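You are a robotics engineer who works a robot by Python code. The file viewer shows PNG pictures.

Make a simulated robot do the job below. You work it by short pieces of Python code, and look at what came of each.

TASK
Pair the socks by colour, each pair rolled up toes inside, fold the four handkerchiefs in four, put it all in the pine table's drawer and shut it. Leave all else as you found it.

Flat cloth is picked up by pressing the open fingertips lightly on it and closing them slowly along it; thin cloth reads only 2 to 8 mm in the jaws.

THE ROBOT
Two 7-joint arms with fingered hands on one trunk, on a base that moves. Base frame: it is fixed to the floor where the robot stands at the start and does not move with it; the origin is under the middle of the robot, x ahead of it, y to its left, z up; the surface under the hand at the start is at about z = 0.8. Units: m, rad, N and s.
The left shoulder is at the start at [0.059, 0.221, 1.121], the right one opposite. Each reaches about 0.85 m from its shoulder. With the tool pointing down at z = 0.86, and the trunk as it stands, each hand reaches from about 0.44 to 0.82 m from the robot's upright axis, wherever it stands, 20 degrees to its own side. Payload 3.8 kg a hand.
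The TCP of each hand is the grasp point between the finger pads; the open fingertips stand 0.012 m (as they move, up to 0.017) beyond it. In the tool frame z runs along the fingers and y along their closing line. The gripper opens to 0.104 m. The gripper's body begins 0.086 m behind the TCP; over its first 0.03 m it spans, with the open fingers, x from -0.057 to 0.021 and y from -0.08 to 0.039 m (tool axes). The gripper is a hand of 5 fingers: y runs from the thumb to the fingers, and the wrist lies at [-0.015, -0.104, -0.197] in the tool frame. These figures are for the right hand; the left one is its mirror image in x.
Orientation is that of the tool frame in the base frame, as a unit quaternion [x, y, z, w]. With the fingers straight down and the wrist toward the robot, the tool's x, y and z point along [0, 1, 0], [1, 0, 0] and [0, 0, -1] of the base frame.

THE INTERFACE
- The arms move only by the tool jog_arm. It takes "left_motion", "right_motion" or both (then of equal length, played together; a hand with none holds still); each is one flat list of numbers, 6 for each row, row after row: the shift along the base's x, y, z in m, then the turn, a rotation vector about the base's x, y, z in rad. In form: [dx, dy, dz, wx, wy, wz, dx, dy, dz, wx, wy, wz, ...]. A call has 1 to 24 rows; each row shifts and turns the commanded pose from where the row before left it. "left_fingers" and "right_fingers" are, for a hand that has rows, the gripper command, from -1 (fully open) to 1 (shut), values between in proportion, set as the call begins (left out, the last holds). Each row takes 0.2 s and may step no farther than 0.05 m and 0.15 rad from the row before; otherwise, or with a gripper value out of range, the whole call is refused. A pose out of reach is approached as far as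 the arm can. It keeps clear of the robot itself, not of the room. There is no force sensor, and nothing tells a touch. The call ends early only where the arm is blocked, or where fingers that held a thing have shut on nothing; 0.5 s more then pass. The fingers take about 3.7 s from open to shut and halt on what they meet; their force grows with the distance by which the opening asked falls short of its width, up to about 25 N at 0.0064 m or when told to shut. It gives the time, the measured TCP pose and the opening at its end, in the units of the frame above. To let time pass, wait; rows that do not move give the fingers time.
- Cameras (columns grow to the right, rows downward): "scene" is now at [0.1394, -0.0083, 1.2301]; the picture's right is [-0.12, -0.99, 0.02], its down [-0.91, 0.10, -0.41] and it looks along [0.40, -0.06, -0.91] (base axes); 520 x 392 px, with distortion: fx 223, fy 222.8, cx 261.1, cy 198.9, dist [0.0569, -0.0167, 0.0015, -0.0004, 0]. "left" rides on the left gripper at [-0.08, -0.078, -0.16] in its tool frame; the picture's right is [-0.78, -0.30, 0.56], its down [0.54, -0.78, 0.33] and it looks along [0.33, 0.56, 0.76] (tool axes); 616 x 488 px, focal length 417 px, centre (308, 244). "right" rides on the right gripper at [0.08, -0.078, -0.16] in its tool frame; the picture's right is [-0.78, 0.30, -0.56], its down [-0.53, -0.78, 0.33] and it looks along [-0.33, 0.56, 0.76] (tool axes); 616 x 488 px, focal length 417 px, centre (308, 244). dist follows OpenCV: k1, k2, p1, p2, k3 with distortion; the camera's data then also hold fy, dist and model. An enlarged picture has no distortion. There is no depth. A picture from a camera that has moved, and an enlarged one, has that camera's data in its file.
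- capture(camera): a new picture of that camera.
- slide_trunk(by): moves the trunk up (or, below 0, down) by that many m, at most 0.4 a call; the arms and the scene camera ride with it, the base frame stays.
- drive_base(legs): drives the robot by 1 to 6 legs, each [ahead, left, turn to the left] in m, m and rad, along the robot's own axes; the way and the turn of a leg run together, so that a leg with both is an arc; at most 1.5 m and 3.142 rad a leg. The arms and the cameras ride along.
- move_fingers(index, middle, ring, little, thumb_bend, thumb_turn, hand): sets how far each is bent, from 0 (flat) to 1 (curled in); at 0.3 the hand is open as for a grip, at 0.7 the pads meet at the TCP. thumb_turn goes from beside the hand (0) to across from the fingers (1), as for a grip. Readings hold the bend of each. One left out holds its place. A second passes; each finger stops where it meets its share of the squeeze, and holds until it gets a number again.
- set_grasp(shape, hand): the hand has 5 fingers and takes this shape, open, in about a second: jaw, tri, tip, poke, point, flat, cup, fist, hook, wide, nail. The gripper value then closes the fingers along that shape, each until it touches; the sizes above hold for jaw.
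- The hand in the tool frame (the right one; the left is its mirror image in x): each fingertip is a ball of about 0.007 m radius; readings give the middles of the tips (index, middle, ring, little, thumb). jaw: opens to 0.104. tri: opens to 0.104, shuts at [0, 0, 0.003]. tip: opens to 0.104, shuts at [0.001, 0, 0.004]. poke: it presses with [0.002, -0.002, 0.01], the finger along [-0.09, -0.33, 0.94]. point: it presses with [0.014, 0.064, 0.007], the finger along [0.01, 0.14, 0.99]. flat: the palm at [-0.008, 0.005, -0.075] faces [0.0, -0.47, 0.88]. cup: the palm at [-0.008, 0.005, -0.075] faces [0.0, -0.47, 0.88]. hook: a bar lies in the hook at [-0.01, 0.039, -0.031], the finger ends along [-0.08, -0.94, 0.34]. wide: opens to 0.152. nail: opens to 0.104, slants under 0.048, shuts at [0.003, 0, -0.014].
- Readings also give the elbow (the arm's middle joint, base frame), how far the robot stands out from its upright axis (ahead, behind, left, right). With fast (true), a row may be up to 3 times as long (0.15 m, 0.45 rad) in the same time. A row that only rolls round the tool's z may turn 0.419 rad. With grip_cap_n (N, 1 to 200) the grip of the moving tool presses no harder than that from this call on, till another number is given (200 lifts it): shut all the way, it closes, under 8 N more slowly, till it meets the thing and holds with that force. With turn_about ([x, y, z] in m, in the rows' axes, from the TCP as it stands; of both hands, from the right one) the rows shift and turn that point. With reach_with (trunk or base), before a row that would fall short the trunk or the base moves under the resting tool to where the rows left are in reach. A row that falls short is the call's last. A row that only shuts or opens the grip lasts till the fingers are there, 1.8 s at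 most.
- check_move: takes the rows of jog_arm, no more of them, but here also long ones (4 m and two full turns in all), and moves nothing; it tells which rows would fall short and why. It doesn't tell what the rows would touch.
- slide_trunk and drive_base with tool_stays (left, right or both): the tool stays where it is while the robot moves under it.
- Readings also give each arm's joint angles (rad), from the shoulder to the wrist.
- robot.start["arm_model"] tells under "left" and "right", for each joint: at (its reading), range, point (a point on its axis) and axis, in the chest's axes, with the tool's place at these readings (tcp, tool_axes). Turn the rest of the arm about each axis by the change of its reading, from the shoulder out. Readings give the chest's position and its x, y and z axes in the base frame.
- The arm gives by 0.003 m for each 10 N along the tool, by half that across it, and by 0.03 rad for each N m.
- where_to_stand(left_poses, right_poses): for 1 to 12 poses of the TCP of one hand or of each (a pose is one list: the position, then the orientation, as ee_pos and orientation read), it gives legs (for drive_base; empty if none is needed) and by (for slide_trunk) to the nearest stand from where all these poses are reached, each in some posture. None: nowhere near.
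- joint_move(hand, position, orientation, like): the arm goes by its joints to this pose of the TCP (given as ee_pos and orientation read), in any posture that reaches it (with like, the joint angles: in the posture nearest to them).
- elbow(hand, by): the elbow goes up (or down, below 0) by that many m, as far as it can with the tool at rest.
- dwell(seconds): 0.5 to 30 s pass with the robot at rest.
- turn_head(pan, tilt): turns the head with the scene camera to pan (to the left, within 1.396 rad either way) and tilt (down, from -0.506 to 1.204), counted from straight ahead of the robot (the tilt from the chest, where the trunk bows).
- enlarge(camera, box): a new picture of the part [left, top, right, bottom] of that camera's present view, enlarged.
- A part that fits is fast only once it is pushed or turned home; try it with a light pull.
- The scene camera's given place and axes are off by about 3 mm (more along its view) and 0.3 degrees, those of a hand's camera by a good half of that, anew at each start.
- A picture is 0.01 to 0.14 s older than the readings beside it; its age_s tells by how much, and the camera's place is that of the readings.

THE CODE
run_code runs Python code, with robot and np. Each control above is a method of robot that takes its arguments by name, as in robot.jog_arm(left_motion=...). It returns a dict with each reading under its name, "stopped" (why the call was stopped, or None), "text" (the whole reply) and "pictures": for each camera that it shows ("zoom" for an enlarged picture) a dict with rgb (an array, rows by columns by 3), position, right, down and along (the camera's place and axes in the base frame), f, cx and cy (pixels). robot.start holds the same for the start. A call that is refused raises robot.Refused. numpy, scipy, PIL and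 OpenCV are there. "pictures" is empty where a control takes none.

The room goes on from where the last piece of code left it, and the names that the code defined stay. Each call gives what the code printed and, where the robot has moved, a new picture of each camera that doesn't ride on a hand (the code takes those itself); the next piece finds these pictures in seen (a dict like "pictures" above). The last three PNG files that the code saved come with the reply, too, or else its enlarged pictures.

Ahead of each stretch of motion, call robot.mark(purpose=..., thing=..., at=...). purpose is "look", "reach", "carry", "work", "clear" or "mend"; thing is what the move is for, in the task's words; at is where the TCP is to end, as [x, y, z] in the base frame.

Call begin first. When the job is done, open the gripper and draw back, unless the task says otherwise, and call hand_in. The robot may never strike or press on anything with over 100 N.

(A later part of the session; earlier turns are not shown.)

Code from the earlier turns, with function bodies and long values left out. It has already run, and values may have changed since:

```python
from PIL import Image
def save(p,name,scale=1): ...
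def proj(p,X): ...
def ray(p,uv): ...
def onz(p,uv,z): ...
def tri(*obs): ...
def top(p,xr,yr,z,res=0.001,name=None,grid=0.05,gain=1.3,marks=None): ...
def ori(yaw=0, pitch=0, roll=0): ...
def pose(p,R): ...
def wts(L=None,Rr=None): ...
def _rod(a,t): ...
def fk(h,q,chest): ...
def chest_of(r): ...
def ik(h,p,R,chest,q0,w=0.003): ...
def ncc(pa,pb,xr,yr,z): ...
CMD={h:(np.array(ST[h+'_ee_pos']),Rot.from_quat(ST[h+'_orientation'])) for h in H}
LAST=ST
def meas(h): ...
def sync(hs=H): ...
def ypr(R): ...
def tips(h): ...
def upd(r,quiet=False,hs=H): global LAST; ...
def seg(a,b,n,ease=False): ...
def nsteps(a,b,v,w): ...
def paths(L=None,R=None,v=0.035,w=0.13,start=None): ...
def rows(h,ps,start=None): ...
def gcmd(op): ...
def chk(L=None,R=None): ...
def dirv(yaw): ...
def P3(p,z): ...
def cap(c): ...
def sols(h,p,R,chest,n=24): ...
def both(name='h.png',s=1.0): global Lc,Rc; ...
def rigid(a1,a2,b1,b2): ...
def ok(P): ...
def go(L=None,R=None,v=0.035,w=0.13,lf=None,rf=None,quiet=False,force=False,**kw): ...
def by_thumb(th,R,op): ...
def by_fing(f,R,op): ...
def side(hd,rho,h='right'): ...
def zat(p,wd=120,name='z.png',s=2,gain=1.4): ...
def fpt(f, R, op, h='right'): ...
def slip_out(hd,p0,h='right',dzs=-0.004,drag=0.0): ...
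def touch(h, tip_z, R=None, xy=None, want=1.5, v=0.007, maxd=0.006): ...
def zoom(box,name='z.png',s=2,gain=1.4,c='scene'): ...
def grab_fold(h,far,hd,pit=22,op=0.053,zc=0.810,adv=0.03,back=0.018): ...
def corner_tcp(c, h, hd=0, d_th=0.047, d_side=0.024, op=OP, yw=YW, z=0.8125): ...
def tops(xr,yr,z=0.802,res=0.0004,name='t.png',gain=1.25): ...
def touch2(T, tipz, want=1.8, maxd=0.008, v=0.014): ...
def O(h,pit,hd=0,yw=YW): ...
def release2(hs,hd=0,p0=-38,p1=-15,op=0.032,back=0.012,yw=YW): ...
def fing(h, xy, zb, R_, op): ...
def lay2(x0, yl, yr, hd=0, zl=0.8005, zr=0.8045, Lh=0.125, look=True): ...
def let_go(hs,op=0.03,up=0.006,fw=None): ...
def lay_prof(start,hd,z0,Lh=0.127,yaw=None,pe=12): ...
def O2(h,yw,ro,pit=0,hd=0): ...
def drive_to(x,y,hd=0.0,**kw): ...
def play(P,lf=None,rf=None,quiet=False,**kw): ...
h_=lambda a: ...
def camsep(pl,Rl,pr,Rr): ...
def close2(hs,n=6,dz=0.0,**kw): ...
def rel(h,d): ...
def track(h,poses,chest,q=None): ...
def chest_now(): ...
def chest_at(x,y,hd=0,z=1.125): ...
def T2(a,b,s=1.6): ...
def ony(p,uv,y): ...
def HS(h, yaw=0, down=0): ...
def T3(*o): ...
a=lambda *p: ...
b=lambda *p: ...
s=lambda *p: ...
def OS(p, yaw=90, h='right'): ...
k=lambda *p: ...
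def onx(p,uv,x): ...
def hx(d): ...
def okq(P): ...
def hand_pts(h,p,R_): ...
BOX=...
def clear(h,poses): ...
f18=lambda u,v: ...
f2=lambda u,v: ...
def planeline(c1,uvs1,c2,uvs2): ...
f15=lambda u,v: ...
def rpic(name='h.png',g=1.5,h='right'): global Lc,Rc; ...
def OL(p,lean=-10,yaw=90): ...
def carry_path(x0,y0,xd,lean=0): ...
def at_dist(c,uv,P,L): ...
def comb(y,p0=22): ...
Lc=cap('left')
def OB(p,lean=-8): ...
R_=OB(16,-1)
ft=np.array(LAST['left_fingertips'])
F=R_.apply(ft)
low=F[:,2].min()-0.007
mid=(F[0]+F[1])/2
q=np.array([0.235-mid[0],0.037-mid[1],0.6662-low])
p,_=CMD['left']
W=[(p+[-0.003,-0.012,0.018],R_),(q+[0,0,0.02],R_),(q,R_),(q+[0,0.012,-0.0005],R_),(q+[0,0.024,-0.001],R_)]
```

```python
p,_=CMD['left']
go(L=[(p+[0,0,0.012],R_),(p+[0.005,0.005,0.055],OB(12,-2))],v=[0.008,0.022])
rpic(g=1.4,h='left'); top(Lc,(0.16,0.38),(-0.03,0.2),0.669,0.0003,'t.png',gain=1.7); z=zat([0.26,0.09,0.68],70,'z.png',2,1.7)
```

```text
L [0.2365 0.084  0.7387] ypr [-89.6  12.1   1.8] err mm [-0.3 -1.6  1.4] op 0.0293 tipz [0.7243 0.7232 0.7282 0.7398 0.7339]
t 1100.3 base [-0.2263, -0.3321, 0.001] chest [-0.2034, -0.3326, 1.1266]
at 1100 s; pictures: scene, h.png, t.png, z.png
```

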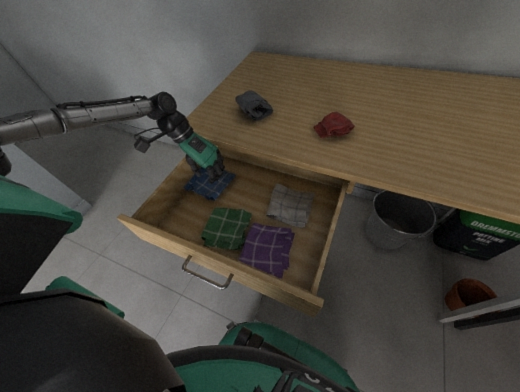

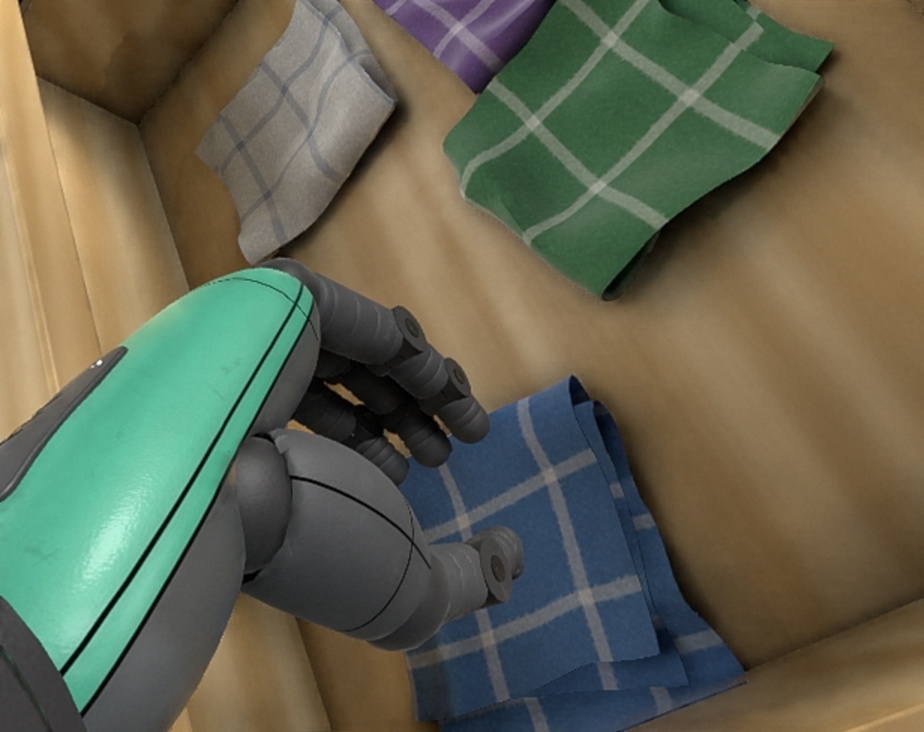

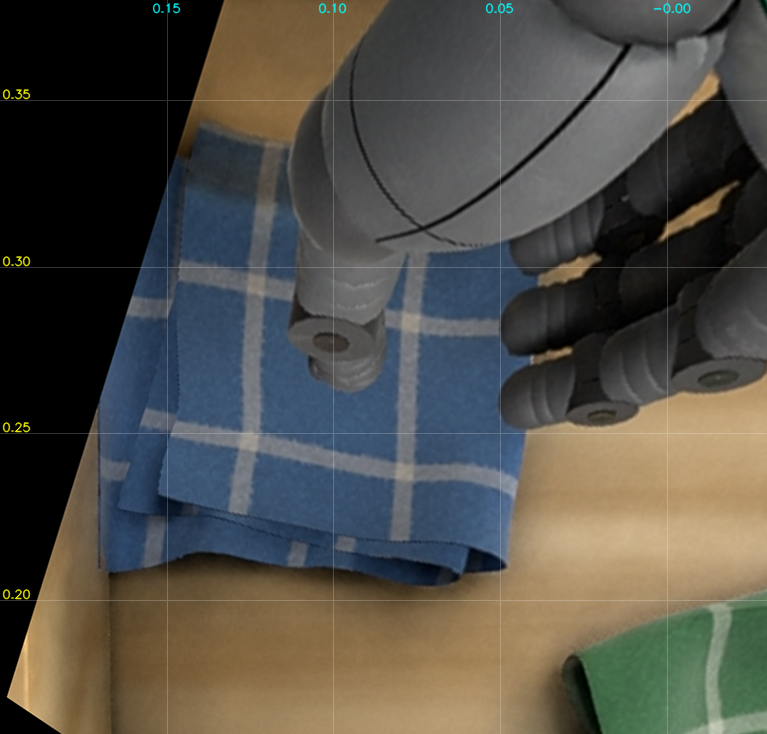

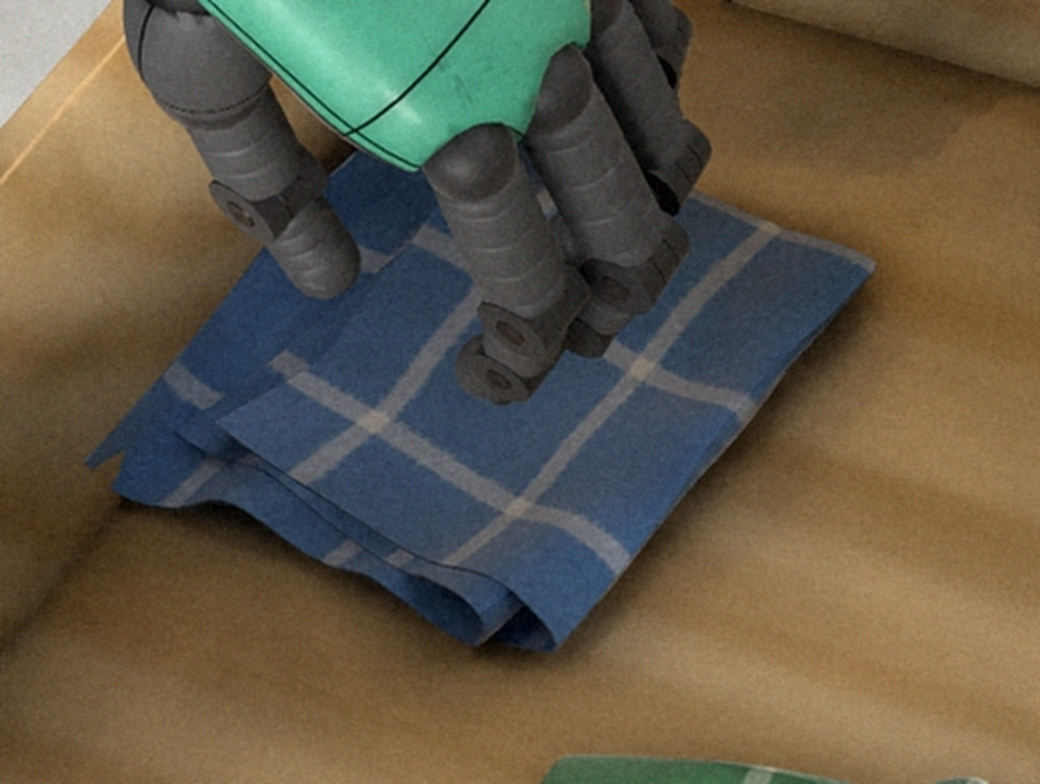

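```python
Zg=zat([0.51,0.045,0.82],50,'z.png',1.8,1.8); Zr=zat([0.505,-0.215,0.82],50,'z2.png',1.8,1.8)
a_=top(Zg,(0.42,0.60),(-0.045,0.135),0.82,0.0003,None,gain=1.9,grid=0.02); b_=top(Zr,(0.42,0.60),(-0.305,-0.125),0.82,0.0003,None,gain=1.9,grid=0.02)
Image.fromarray(np.hstack([a_[:600],b_[:600]])).save('t.png')
```

```text
at 1100 s; pictures: z.png, z2.png, t.png
```

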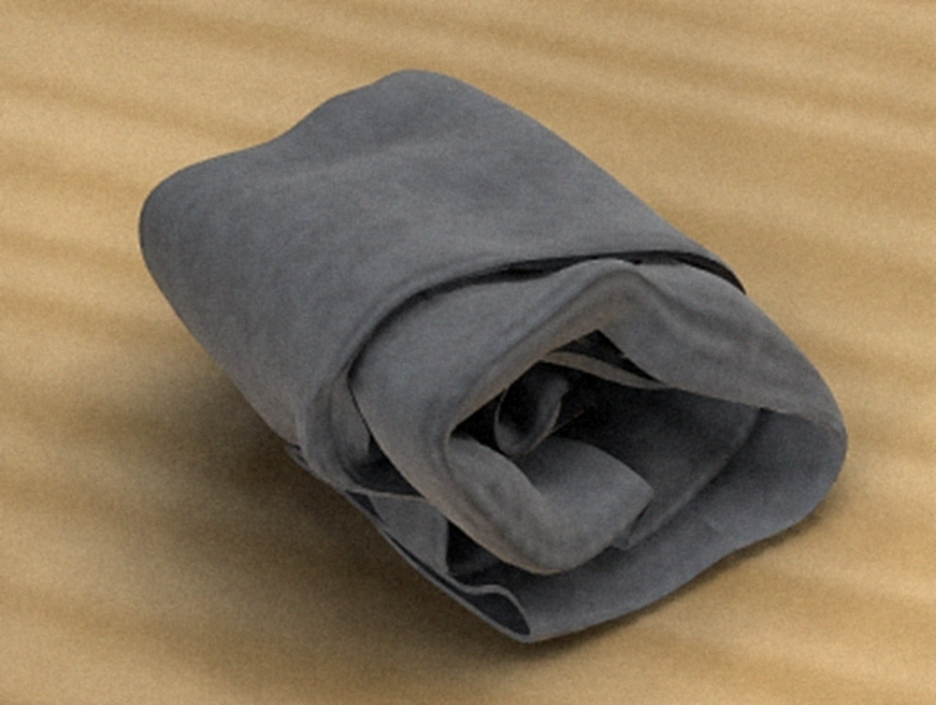

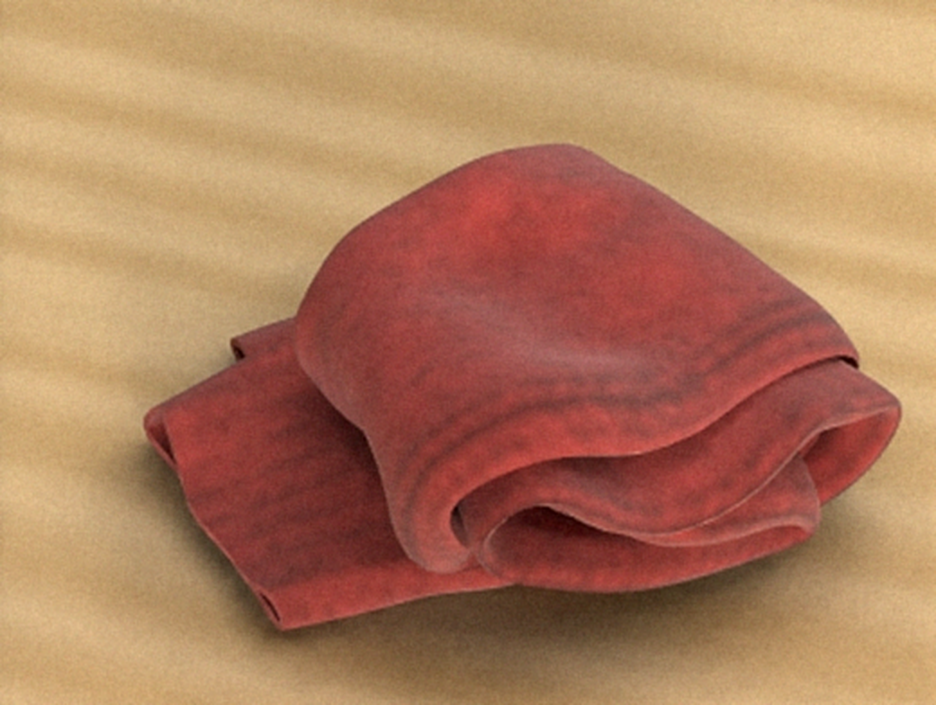

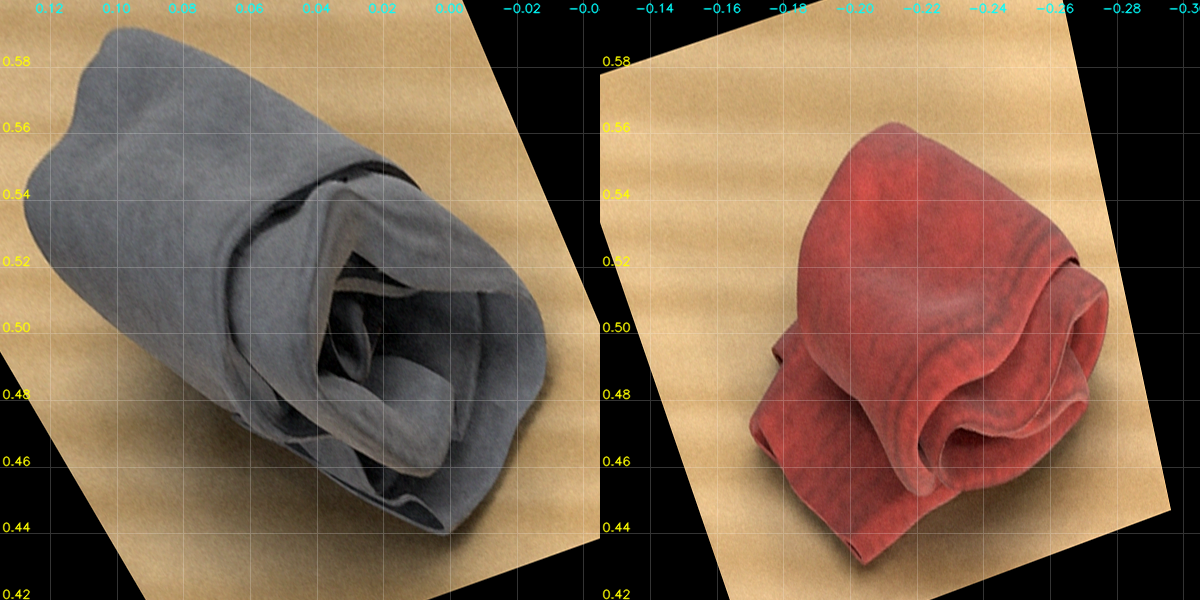

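```python
robot.mark(purpose='reach',thing='red socks',at=[0.497,-0.218,0.815])
Rr=ori(-44,-4)
W=[((0.245,0.05,0.83),OB(6,-2)),((0.34,-0.07,0.90),ori(-62,-2)),((0.485,-0.207,0.875),Rr)]
print(okq({'left':W+[((0.497,-0.218,0.814),Rr)]})[1][:250],clear('left',W))
go(L=W[:1],v=0.035,quiet=True); go(L=W[1:],lf=gcmd(0.1),v=0.04,grip_cap_n=12); print(LAST['left_joint angles'])
rpic(g=1.4,h='left'); top(Lc,(0.40,0.62),(-0.33,-0.11),0.806,0.0003,'t.png',gain=1.5,marks=[t[:2] for t in tips('left')],grid=0.02)
```

```text
every row is in reach
left fingertips at the last pose, as now bent (base frame): [[0.508, -0.238, 0.812], [0.52, -0.226, 0.812], [0.531, -0.215, 0.816], [0.542, -0.203, 0.828], [0.481, -0.204, 0.81]] [('top', 0.032), ('top', 0.088), ('top', 0.062)]
L [ 0.4848 -0.208   0.8761] ypr [-44.2  -3.7  -0.1] err mm [-0.2 -1.   1.1] op 0.0951 tipz [0.8705 0.8689 0.8721 0.8913 0.8636]
t 1104.2 base [-0.2263, -0.3321, 0.001] chest [-0.2034, -0.3323, 1.1263]
[1.653, 0.497, -1.574, 0.955, 1.813, -0.822, -0.435]
at 1104 s; pictures: scene, h.png, t.png
```

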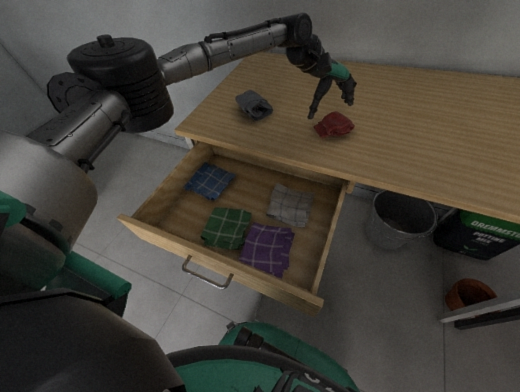

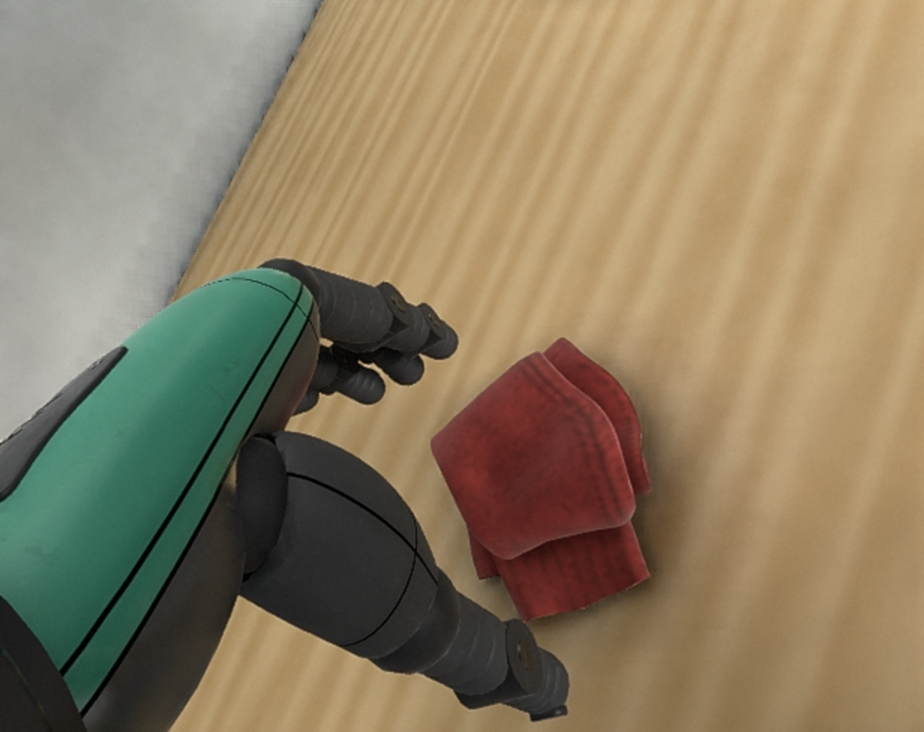

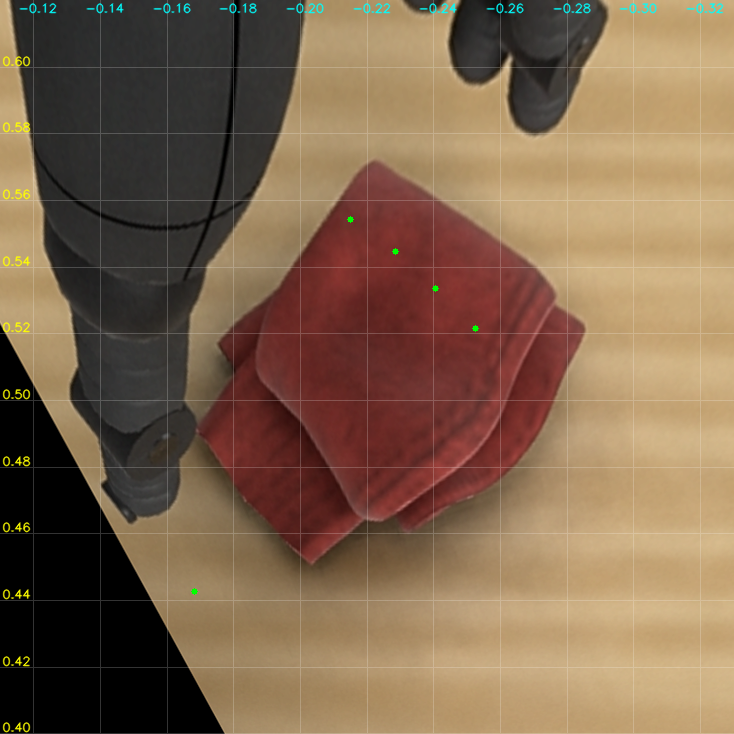

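```python
Rr=ori(-42,-2)
W=[((0.502,-0.2205,0.85),Rr)]
print(okq({'left':W+[((0.502,-0.2205,0.812),Rr)]})[1][:120])
go(L=W,lf=-1,v=0.012,quiet=True)
F=Rr.apply(np.array(LAST['left_fingertips'])); zt=0.8025-(F[:,2].min()-0.007); print(zt,F[:,2]-0.007+zt)
go(L=[((0.502,-0.2205,zt+0.01),Rr),((0.502,-0.2205,zt),Rr)],v=[0.015,0.008])
rpic('h0.png',g=1.4,h='left')
p,_=CMD['left']
play({'left':[(p+[0,0,0.0015*min(1,i/4)],Rr) for i in range(11)]},lf=gcmd(0.04)); print(LAST['left_bend'])
rpic(g=1.4,h='left'); z=zat([0.5,-0.22,0.83],60,'z.png',1.8,1.7)
```

```text
every row is in reach
left fingertips at the last pose, as now bent (base frame): [[0.54, -0.264, 0.811], [0.551, -0.251
0.8131070158413597 [0.8058 0.8037 0.8073 0.8263 0.8025]
L [ 0.5024 -0.222   0.8139] ypr [-41.9  -2.1  -0.2] err mm [ 0.4 -1.5  0.8] op 0.0992 tipz [0.8067 0.8045 0.8081 0.827  0.8032]
t 1106.7 base [-0.2263, -0.3321, 0.001] chest [-0.2033, -0.3327, 1.1263]
L [ 0.5014 -0.2222  0.815 ] ypr [-41.9  -2.   -0.1] err mm [-0.6 -1.7  0.4] op 0.0122 tipz [0.8051 0.8041 0.8077 0.8207 0.8038]
t 1111.4 base [-0.2263, -0.3321, 0.001] chest [-0.2033, -0.3327, 1.1263]
[0.67, 0.68, 0.71, 0.71, 0.62, 1.0]
at 1111 s; pictures: scene, h0.png, h.png, z.png
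```

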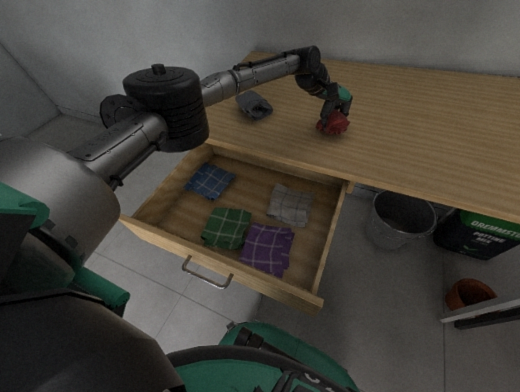

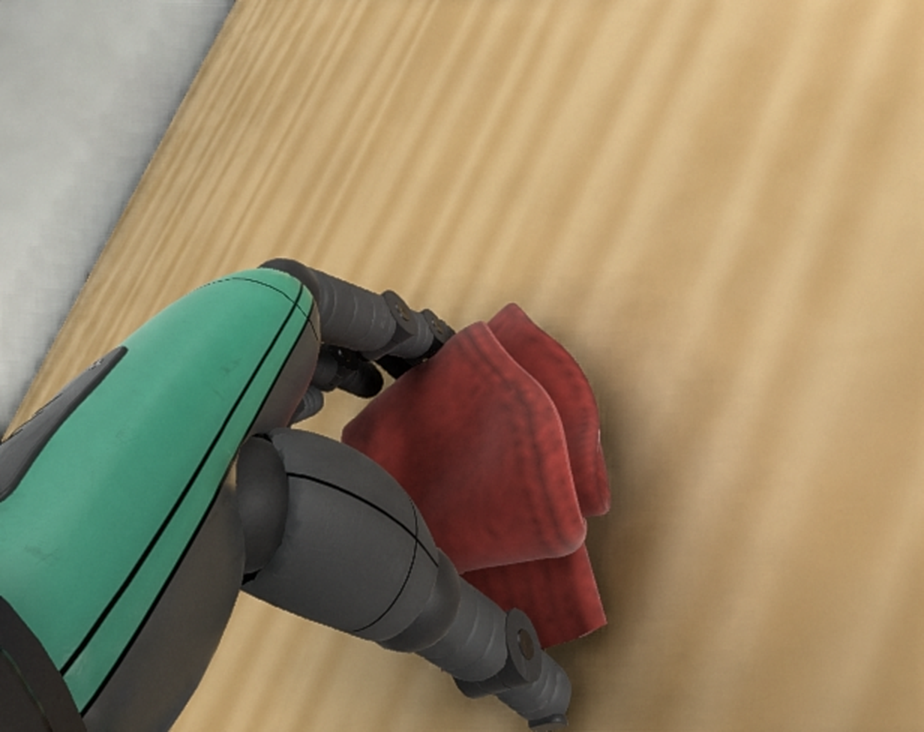

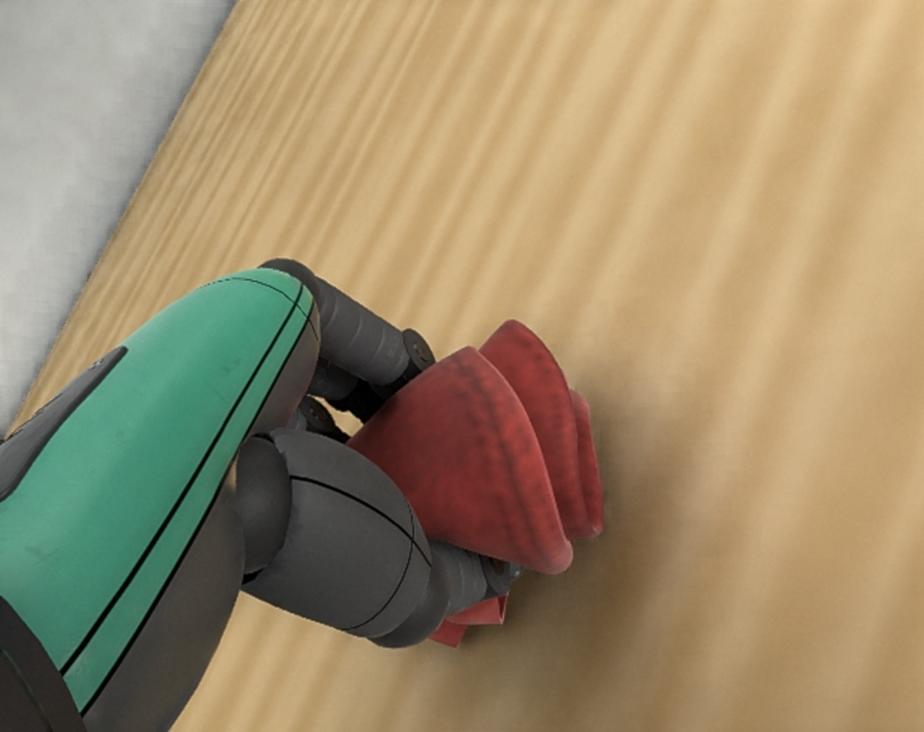

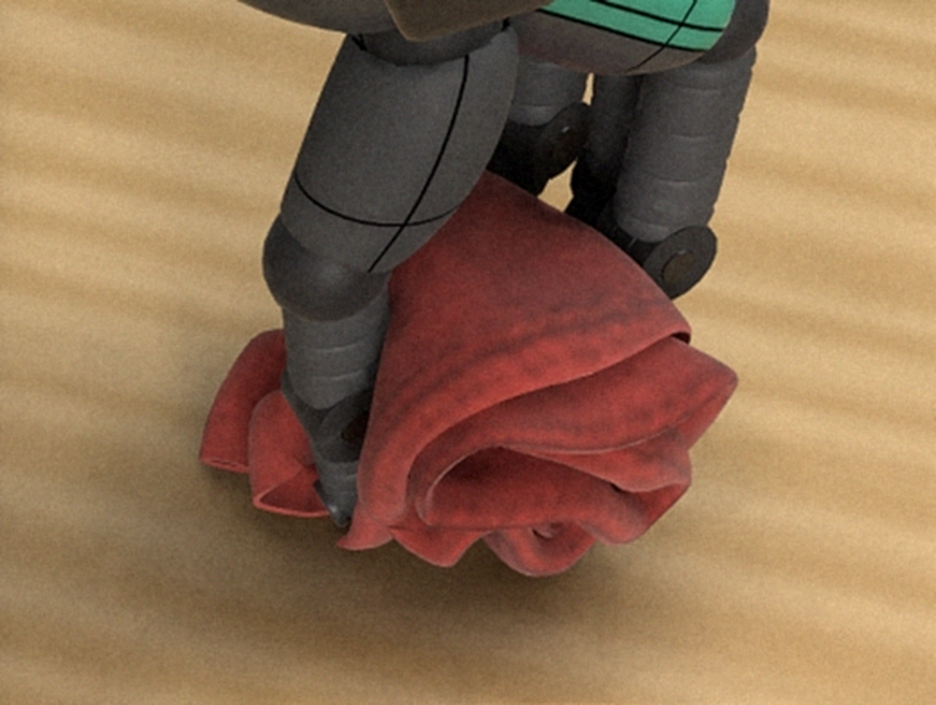

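```python
import inspect
rpic('h.png',1.5,'left')
zat([0.502,-0.22,0.82],110,'z.png',1,1.5)
```

```text
at 1111 s; pictures: h.png, z.png
```

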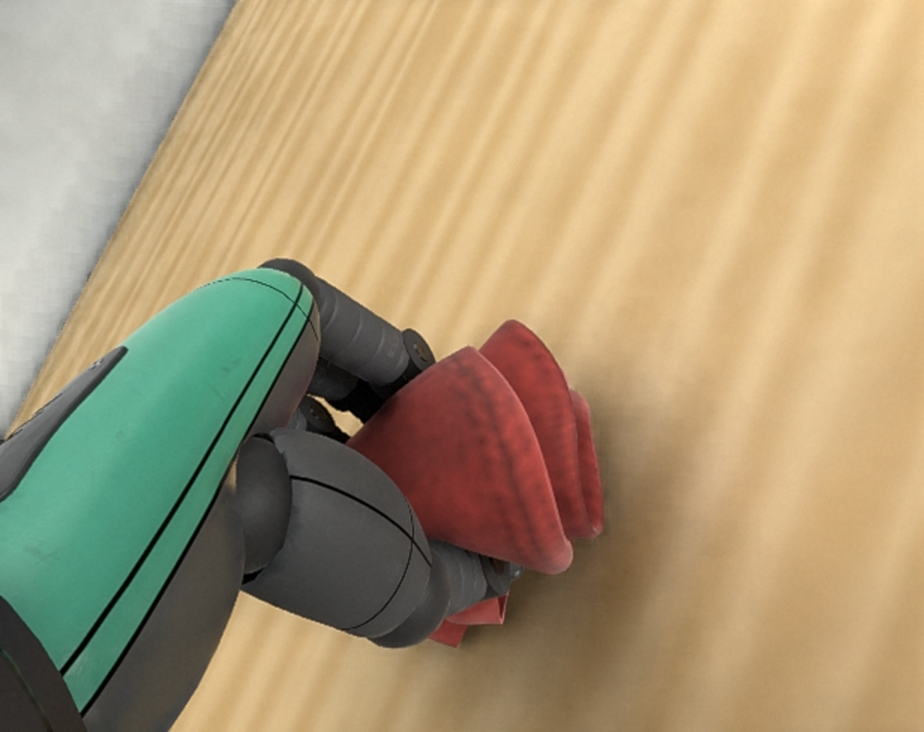

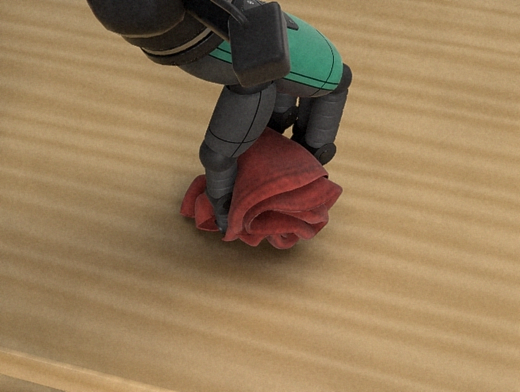

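```python
robot.mark(purpose="carry",thing="red pair of socks",at=[0.145,0.09,0.68])
p,R=CMD['left']
go(L=[(p+np.array([0,0,0.04]),R)],v=0.015)
rpic('h.png',1.5,'left')
zat([0.502,-0.22,0.84],110,'z.png',1,1.5)
print(LAST['left_opening'],LAST['left_bend'])
```

```text
L [ 0.5021 -0.2213  0.8548] ypr [-41.9  -2.   -0.1] err mm [ 0.1 -0.8  0.2] op 0.0084 tipz [0.8447 0.8425 0.8476 0.8605 0.8432]
t 1112.4 base [-0.2263, -0.3321, 0.001] chest [-0.2033, -0.3326, 1.1265]
0.0084 [0.67, 0.68, 0.71, 0.71, 0.64, 1.0]
at 1112 s; pictures: scene, h.png, z.png
```

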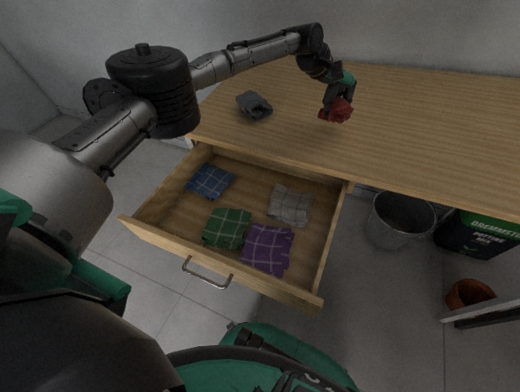

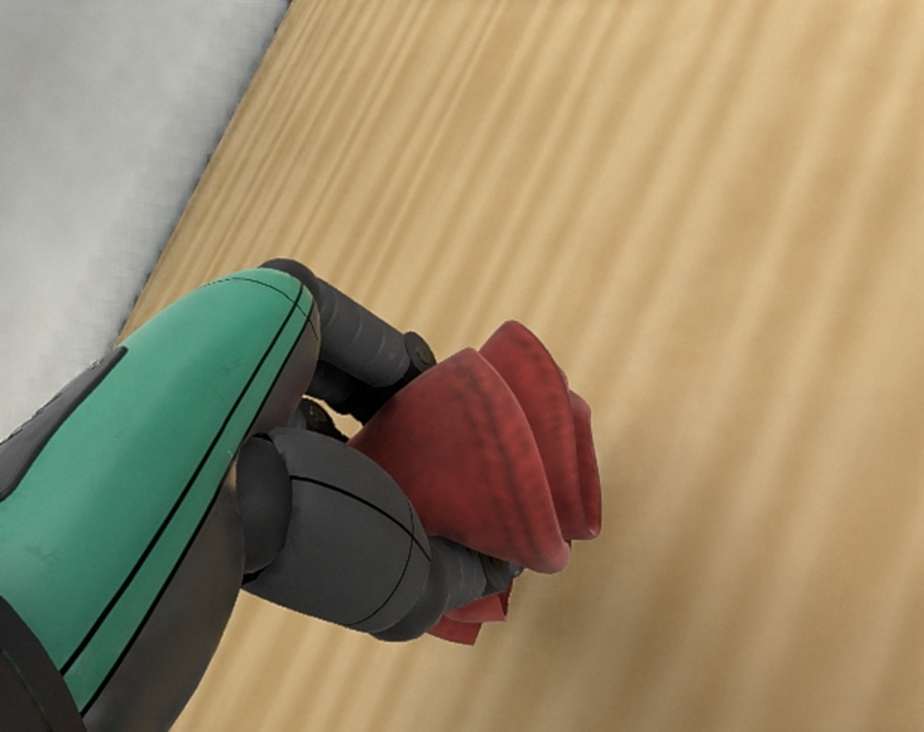

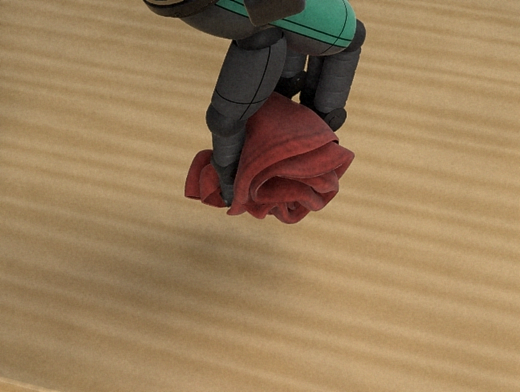

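```python
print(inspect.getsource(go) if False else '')
p,R=CMD['left']
W=[(np.array([0.46,-0.18,0.885]),ori(-35,-2)),(np.array([0.25,0.02,0.88]),ori(-8,0)),(np.array([0.15,0.09,0.82]),ori(0,2)),(np.array([0.138,0.098,0.75]),ori(0,2)),(np.array([0.138,0.098,0.70]),ori(0,2)),(np.array([0.14,0.098,0.677]),ori(0,2))]
print(clear('left',W))
for w in W: print(clear('left',[w]))
print(okq({'left':W}))
print(BOX)
```

```text
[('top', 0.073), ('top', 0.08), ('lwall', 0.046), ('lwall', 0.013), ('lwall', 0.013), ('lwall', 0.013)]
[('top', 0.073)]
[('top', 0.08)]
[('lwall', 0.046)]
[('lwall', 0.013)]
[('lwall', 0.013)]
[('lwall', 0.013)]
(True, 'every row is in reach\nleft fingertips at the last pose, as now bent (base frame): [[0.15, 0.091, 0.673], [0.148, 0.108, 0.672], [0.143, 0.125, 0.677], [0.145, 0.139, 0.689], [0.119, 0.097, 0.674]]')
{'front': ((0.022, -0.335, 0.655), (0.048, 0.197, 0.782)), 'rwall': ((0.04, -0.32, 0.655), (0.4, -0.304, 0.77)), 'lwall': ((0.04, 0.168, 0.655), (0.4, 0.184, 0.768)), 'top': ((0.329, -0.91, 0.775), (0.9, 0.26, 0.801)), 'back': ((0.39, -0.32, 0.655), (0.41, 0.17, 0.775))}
at 1112 s; pictures: scene
```

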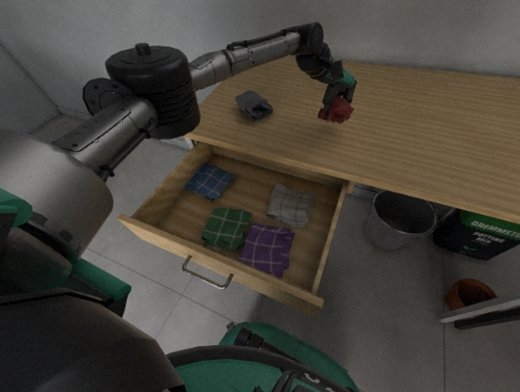

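```python
W=[(np.array([0.46,-0.18,0.885]),ori(-35,-2)),(np.array([0.25,0.02,0.88]),ori(-8,0)),(np.array([0.15,0.082,0.82]),ori(0,2)),(np.array([0.138,0.088,0.76]),ori(0,2))]
go(L=W,v=0.03)
rpic('h.png',1.5,'left')
zat([0.14,0.09,0.72],150,'z.png',1.5,1.7)
print(LAST['left_opening'],LAST['left_bend'])
```

```text
L [0.1367 0.0873 0.7602] ypr [-0.3  2.2 -0.4] err mm [-1.3 -0.7  0.2] op 0.0078 tipz [0.7489 0.7487 0.7516 0.7652 0.7514]
t 1117.2 base [-0.2263, -0.3321, 0.001] chest [-0.2028, -0.3325, 1.1253]
0.0078 [0.68, 0.69, 0.71, 0.71, 0.62, 1.0]
at 1117 s; pictures: scene, h.png, z.png
```

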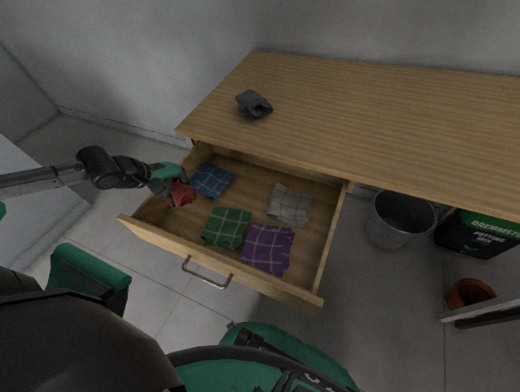

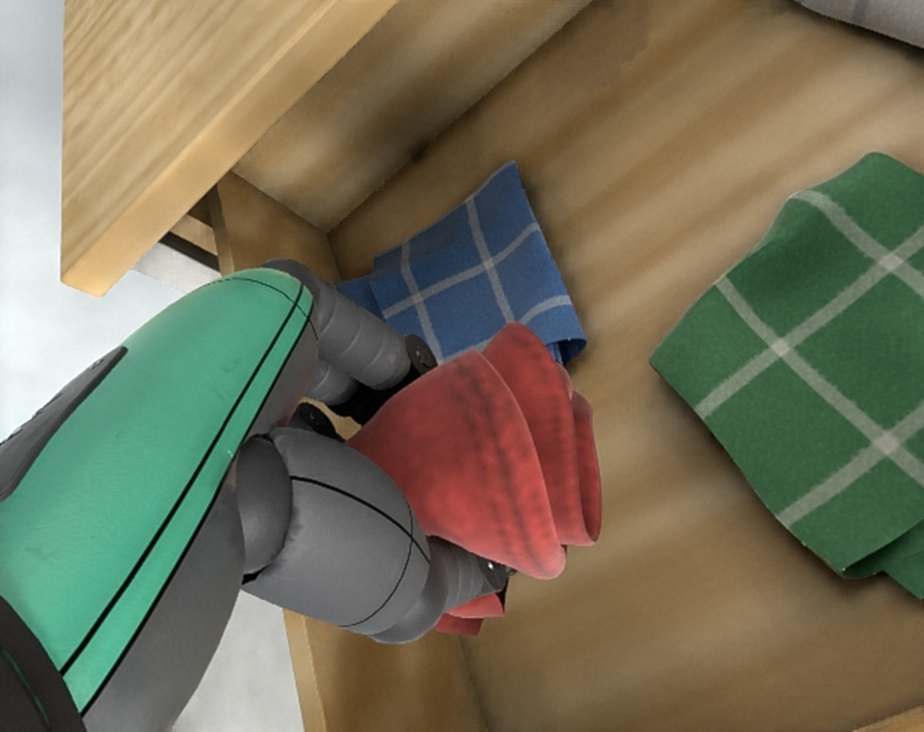

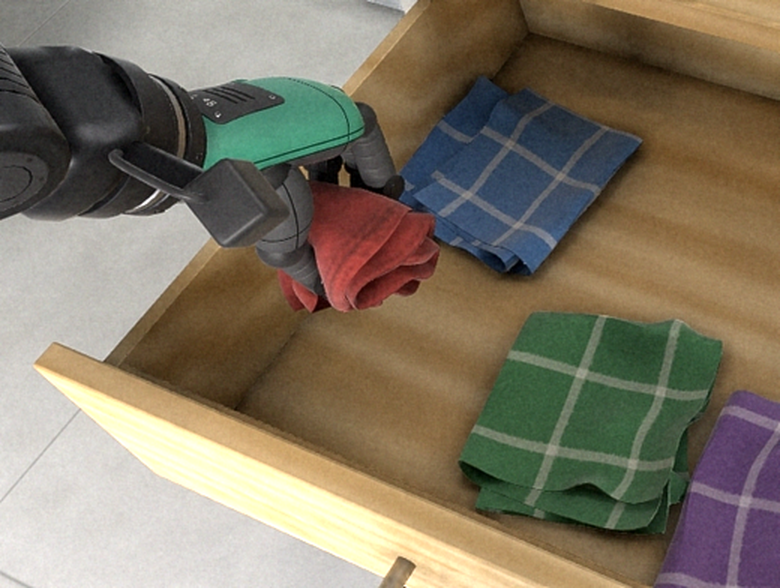

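```python
W=[(np.array([0.134,0.092,0.70]),ori(0,2))]
print(clear('left',W+[(np.array([0.134,0.092,0.677]),ori(0,2))]))
go(L=W,v=0.025,quiet=True)
go(L=[(np.array([0.134,0.092,0.677]),ori(0,2))],v=0.01)
rpic('h0.png',1.5,'left')
robot.mark(purpose="clear",thing="red pair of socks",at=[0.134,0.092,0.677])
r=robot.jog_arm(left_motion=[0]*6*4,left_fingers=gcmd(0.06),grip_cap_n=200); upd(r,True)
rpic('h.png',1.5,'left')
zat([0.14,0.09,0.70],130,'z.png',1.5,1.7)
print(LAST['left_opening'],LAST['left_bend'])
```

```text
[('front', 0.011), ('front', 0.009)]
L [0.1338 0.0916 0.6774] ypr [0.2 2.4 0. ] err mm [-0.2 -0.4  0.4] op 0.0078 tipz [0.666  0.666  0.669  0.6827 0.6687]
t 1119.2 base [-0.2263, -0.3321, 0.001] chest [-0.2029, -0.3324, 1.1258]
0.0592 [0.47, 0.47, 0.47, 0.47, 0.48, 1.0]
at 1121 s; pictures: scene, h0.png, h.png, z.png
```

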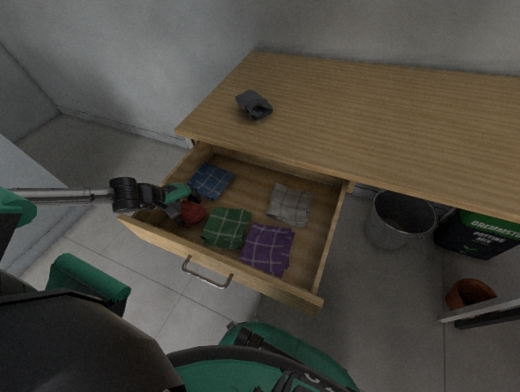

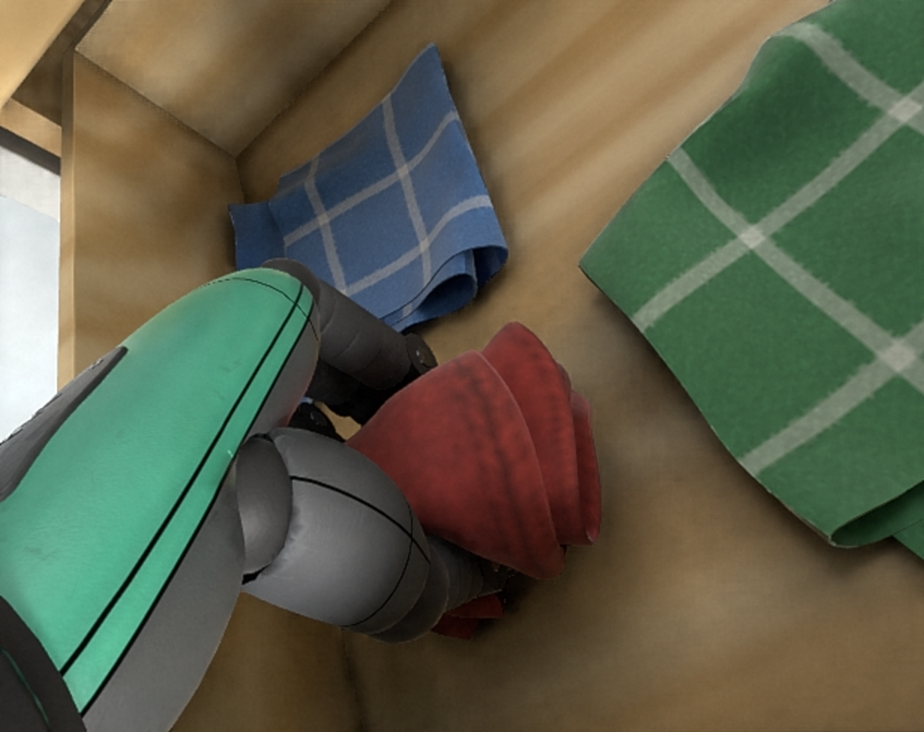

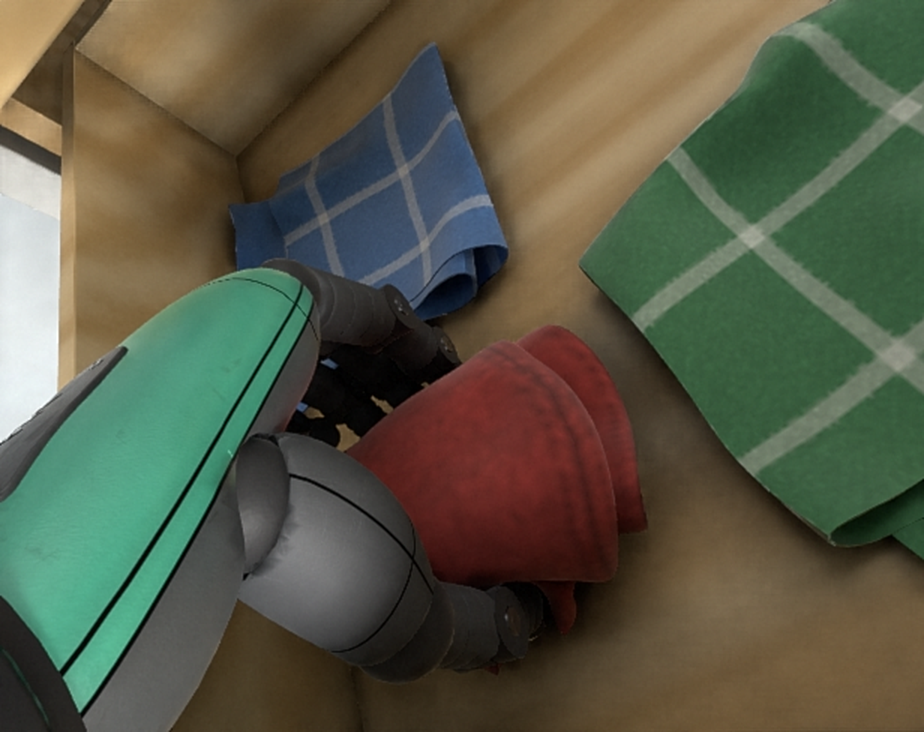

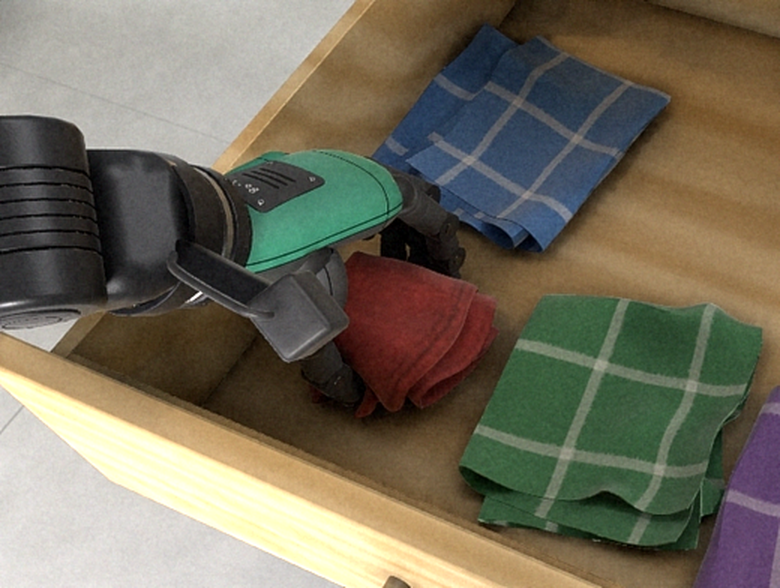

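```python
robot.mark(purpose="clear",thing="red pair of socks",at=[0.15,0.085,0.86])
go(L=[(np.array([0.134,0.092,0.686]),ori(0,2))],v=0.003,lf=gcmd(0.092),quiet=True)
rpic('h0.png',1.5,'left')
go(L=[(np.array([0.138,0.09,0.75]),ori(0,2))],v=0.02)
rpic('h.png',1.5,'left')
zat([0.14,0.09,0.70],130,'z.png',1.5,1.7)
print(LAST['left_opening'],LAST['left_bend'])
```

```text
L [0.1375 0.089  0.7503] ypr [0.2 2.4 0. ] err mm [-0.5 -1.   0.3] op 0.0919 tipz [0.7373 0.7365 0.7411 0.7581 0.7425]
t 1123.4 base [-0.2263, -0.3321, 0.001] chest [-0.2038, -0.3326, 1.1275]
0.0919 [0.35, 0.35, 0.35, 0.34, 0.35, 0.98]
at 1123 s; pictures: scene, h0.png, h.png, z.png
```

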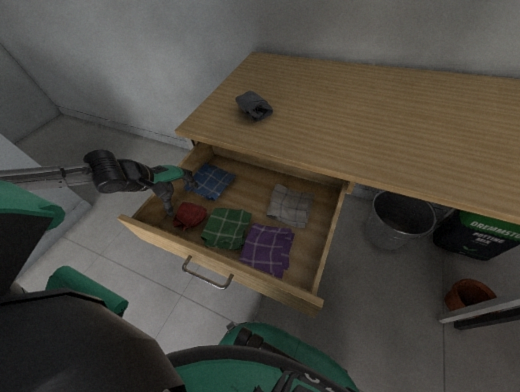

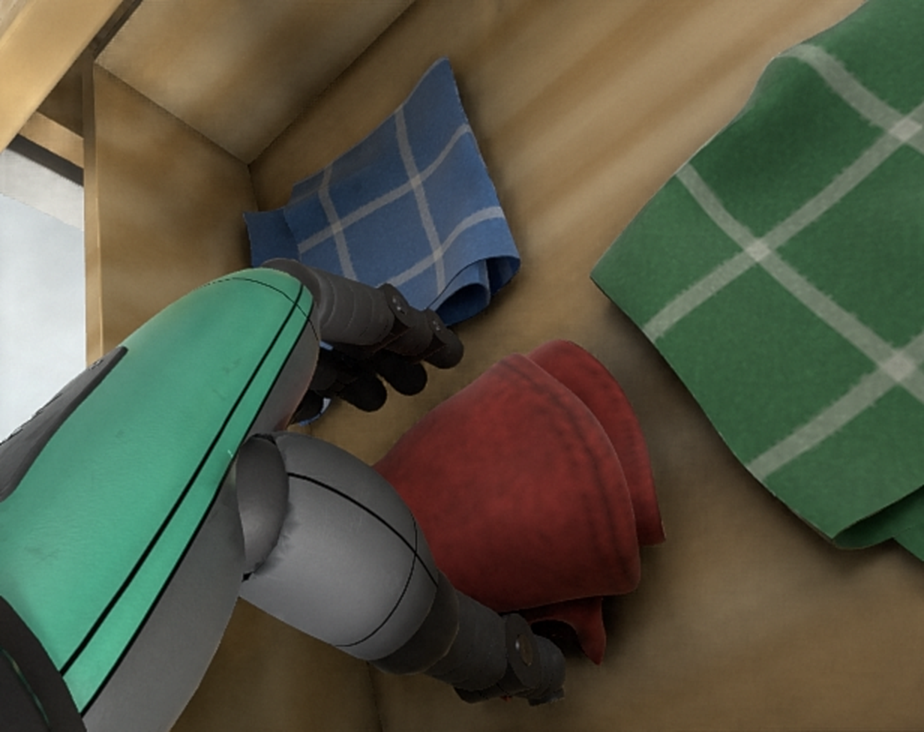

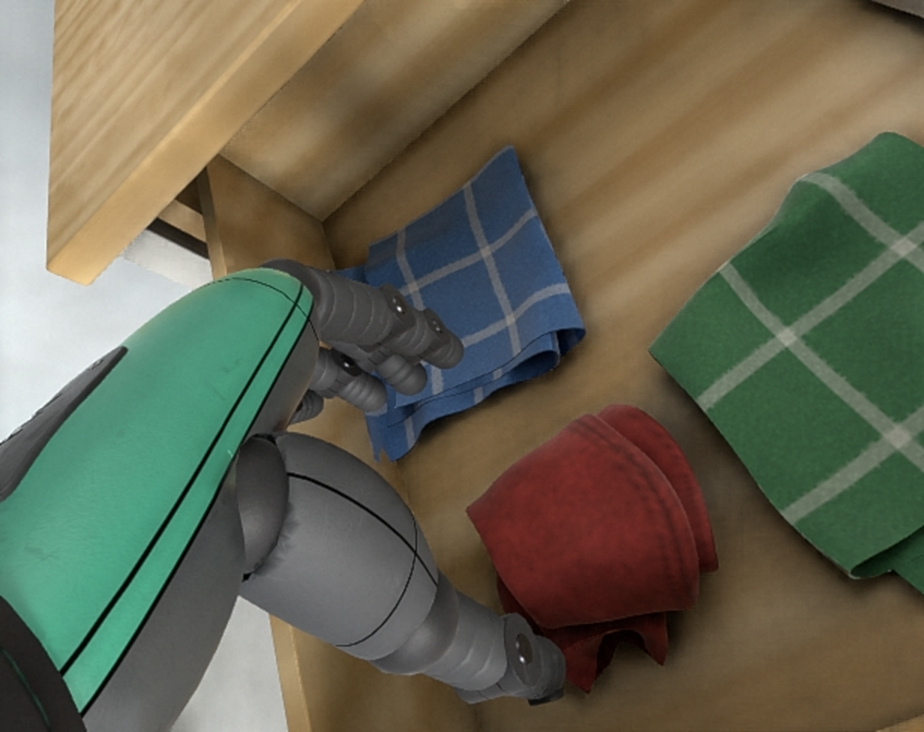

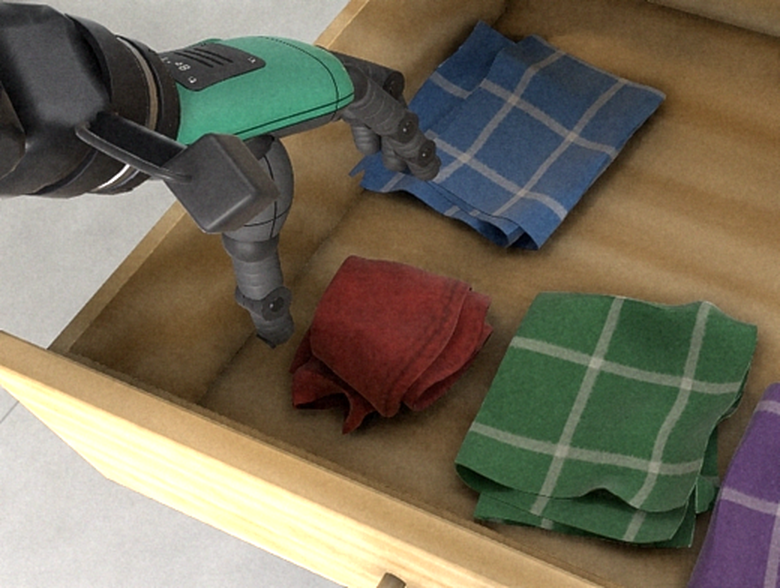

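```python
zat([0.125,0.085,0.68],50,'z.png',1.7,2.0)
zat([0.516,0.047,0.82],60,'z2.png',1.7,2.2)
Lc=cap('left')
top(Lc,(0.03,0.25),(0.0,0.2),0.675,res=0.0003,name='t.png',gain=1.5)
```

```text
at 1123 s; pictures: z.png, z2.png, t.png
```

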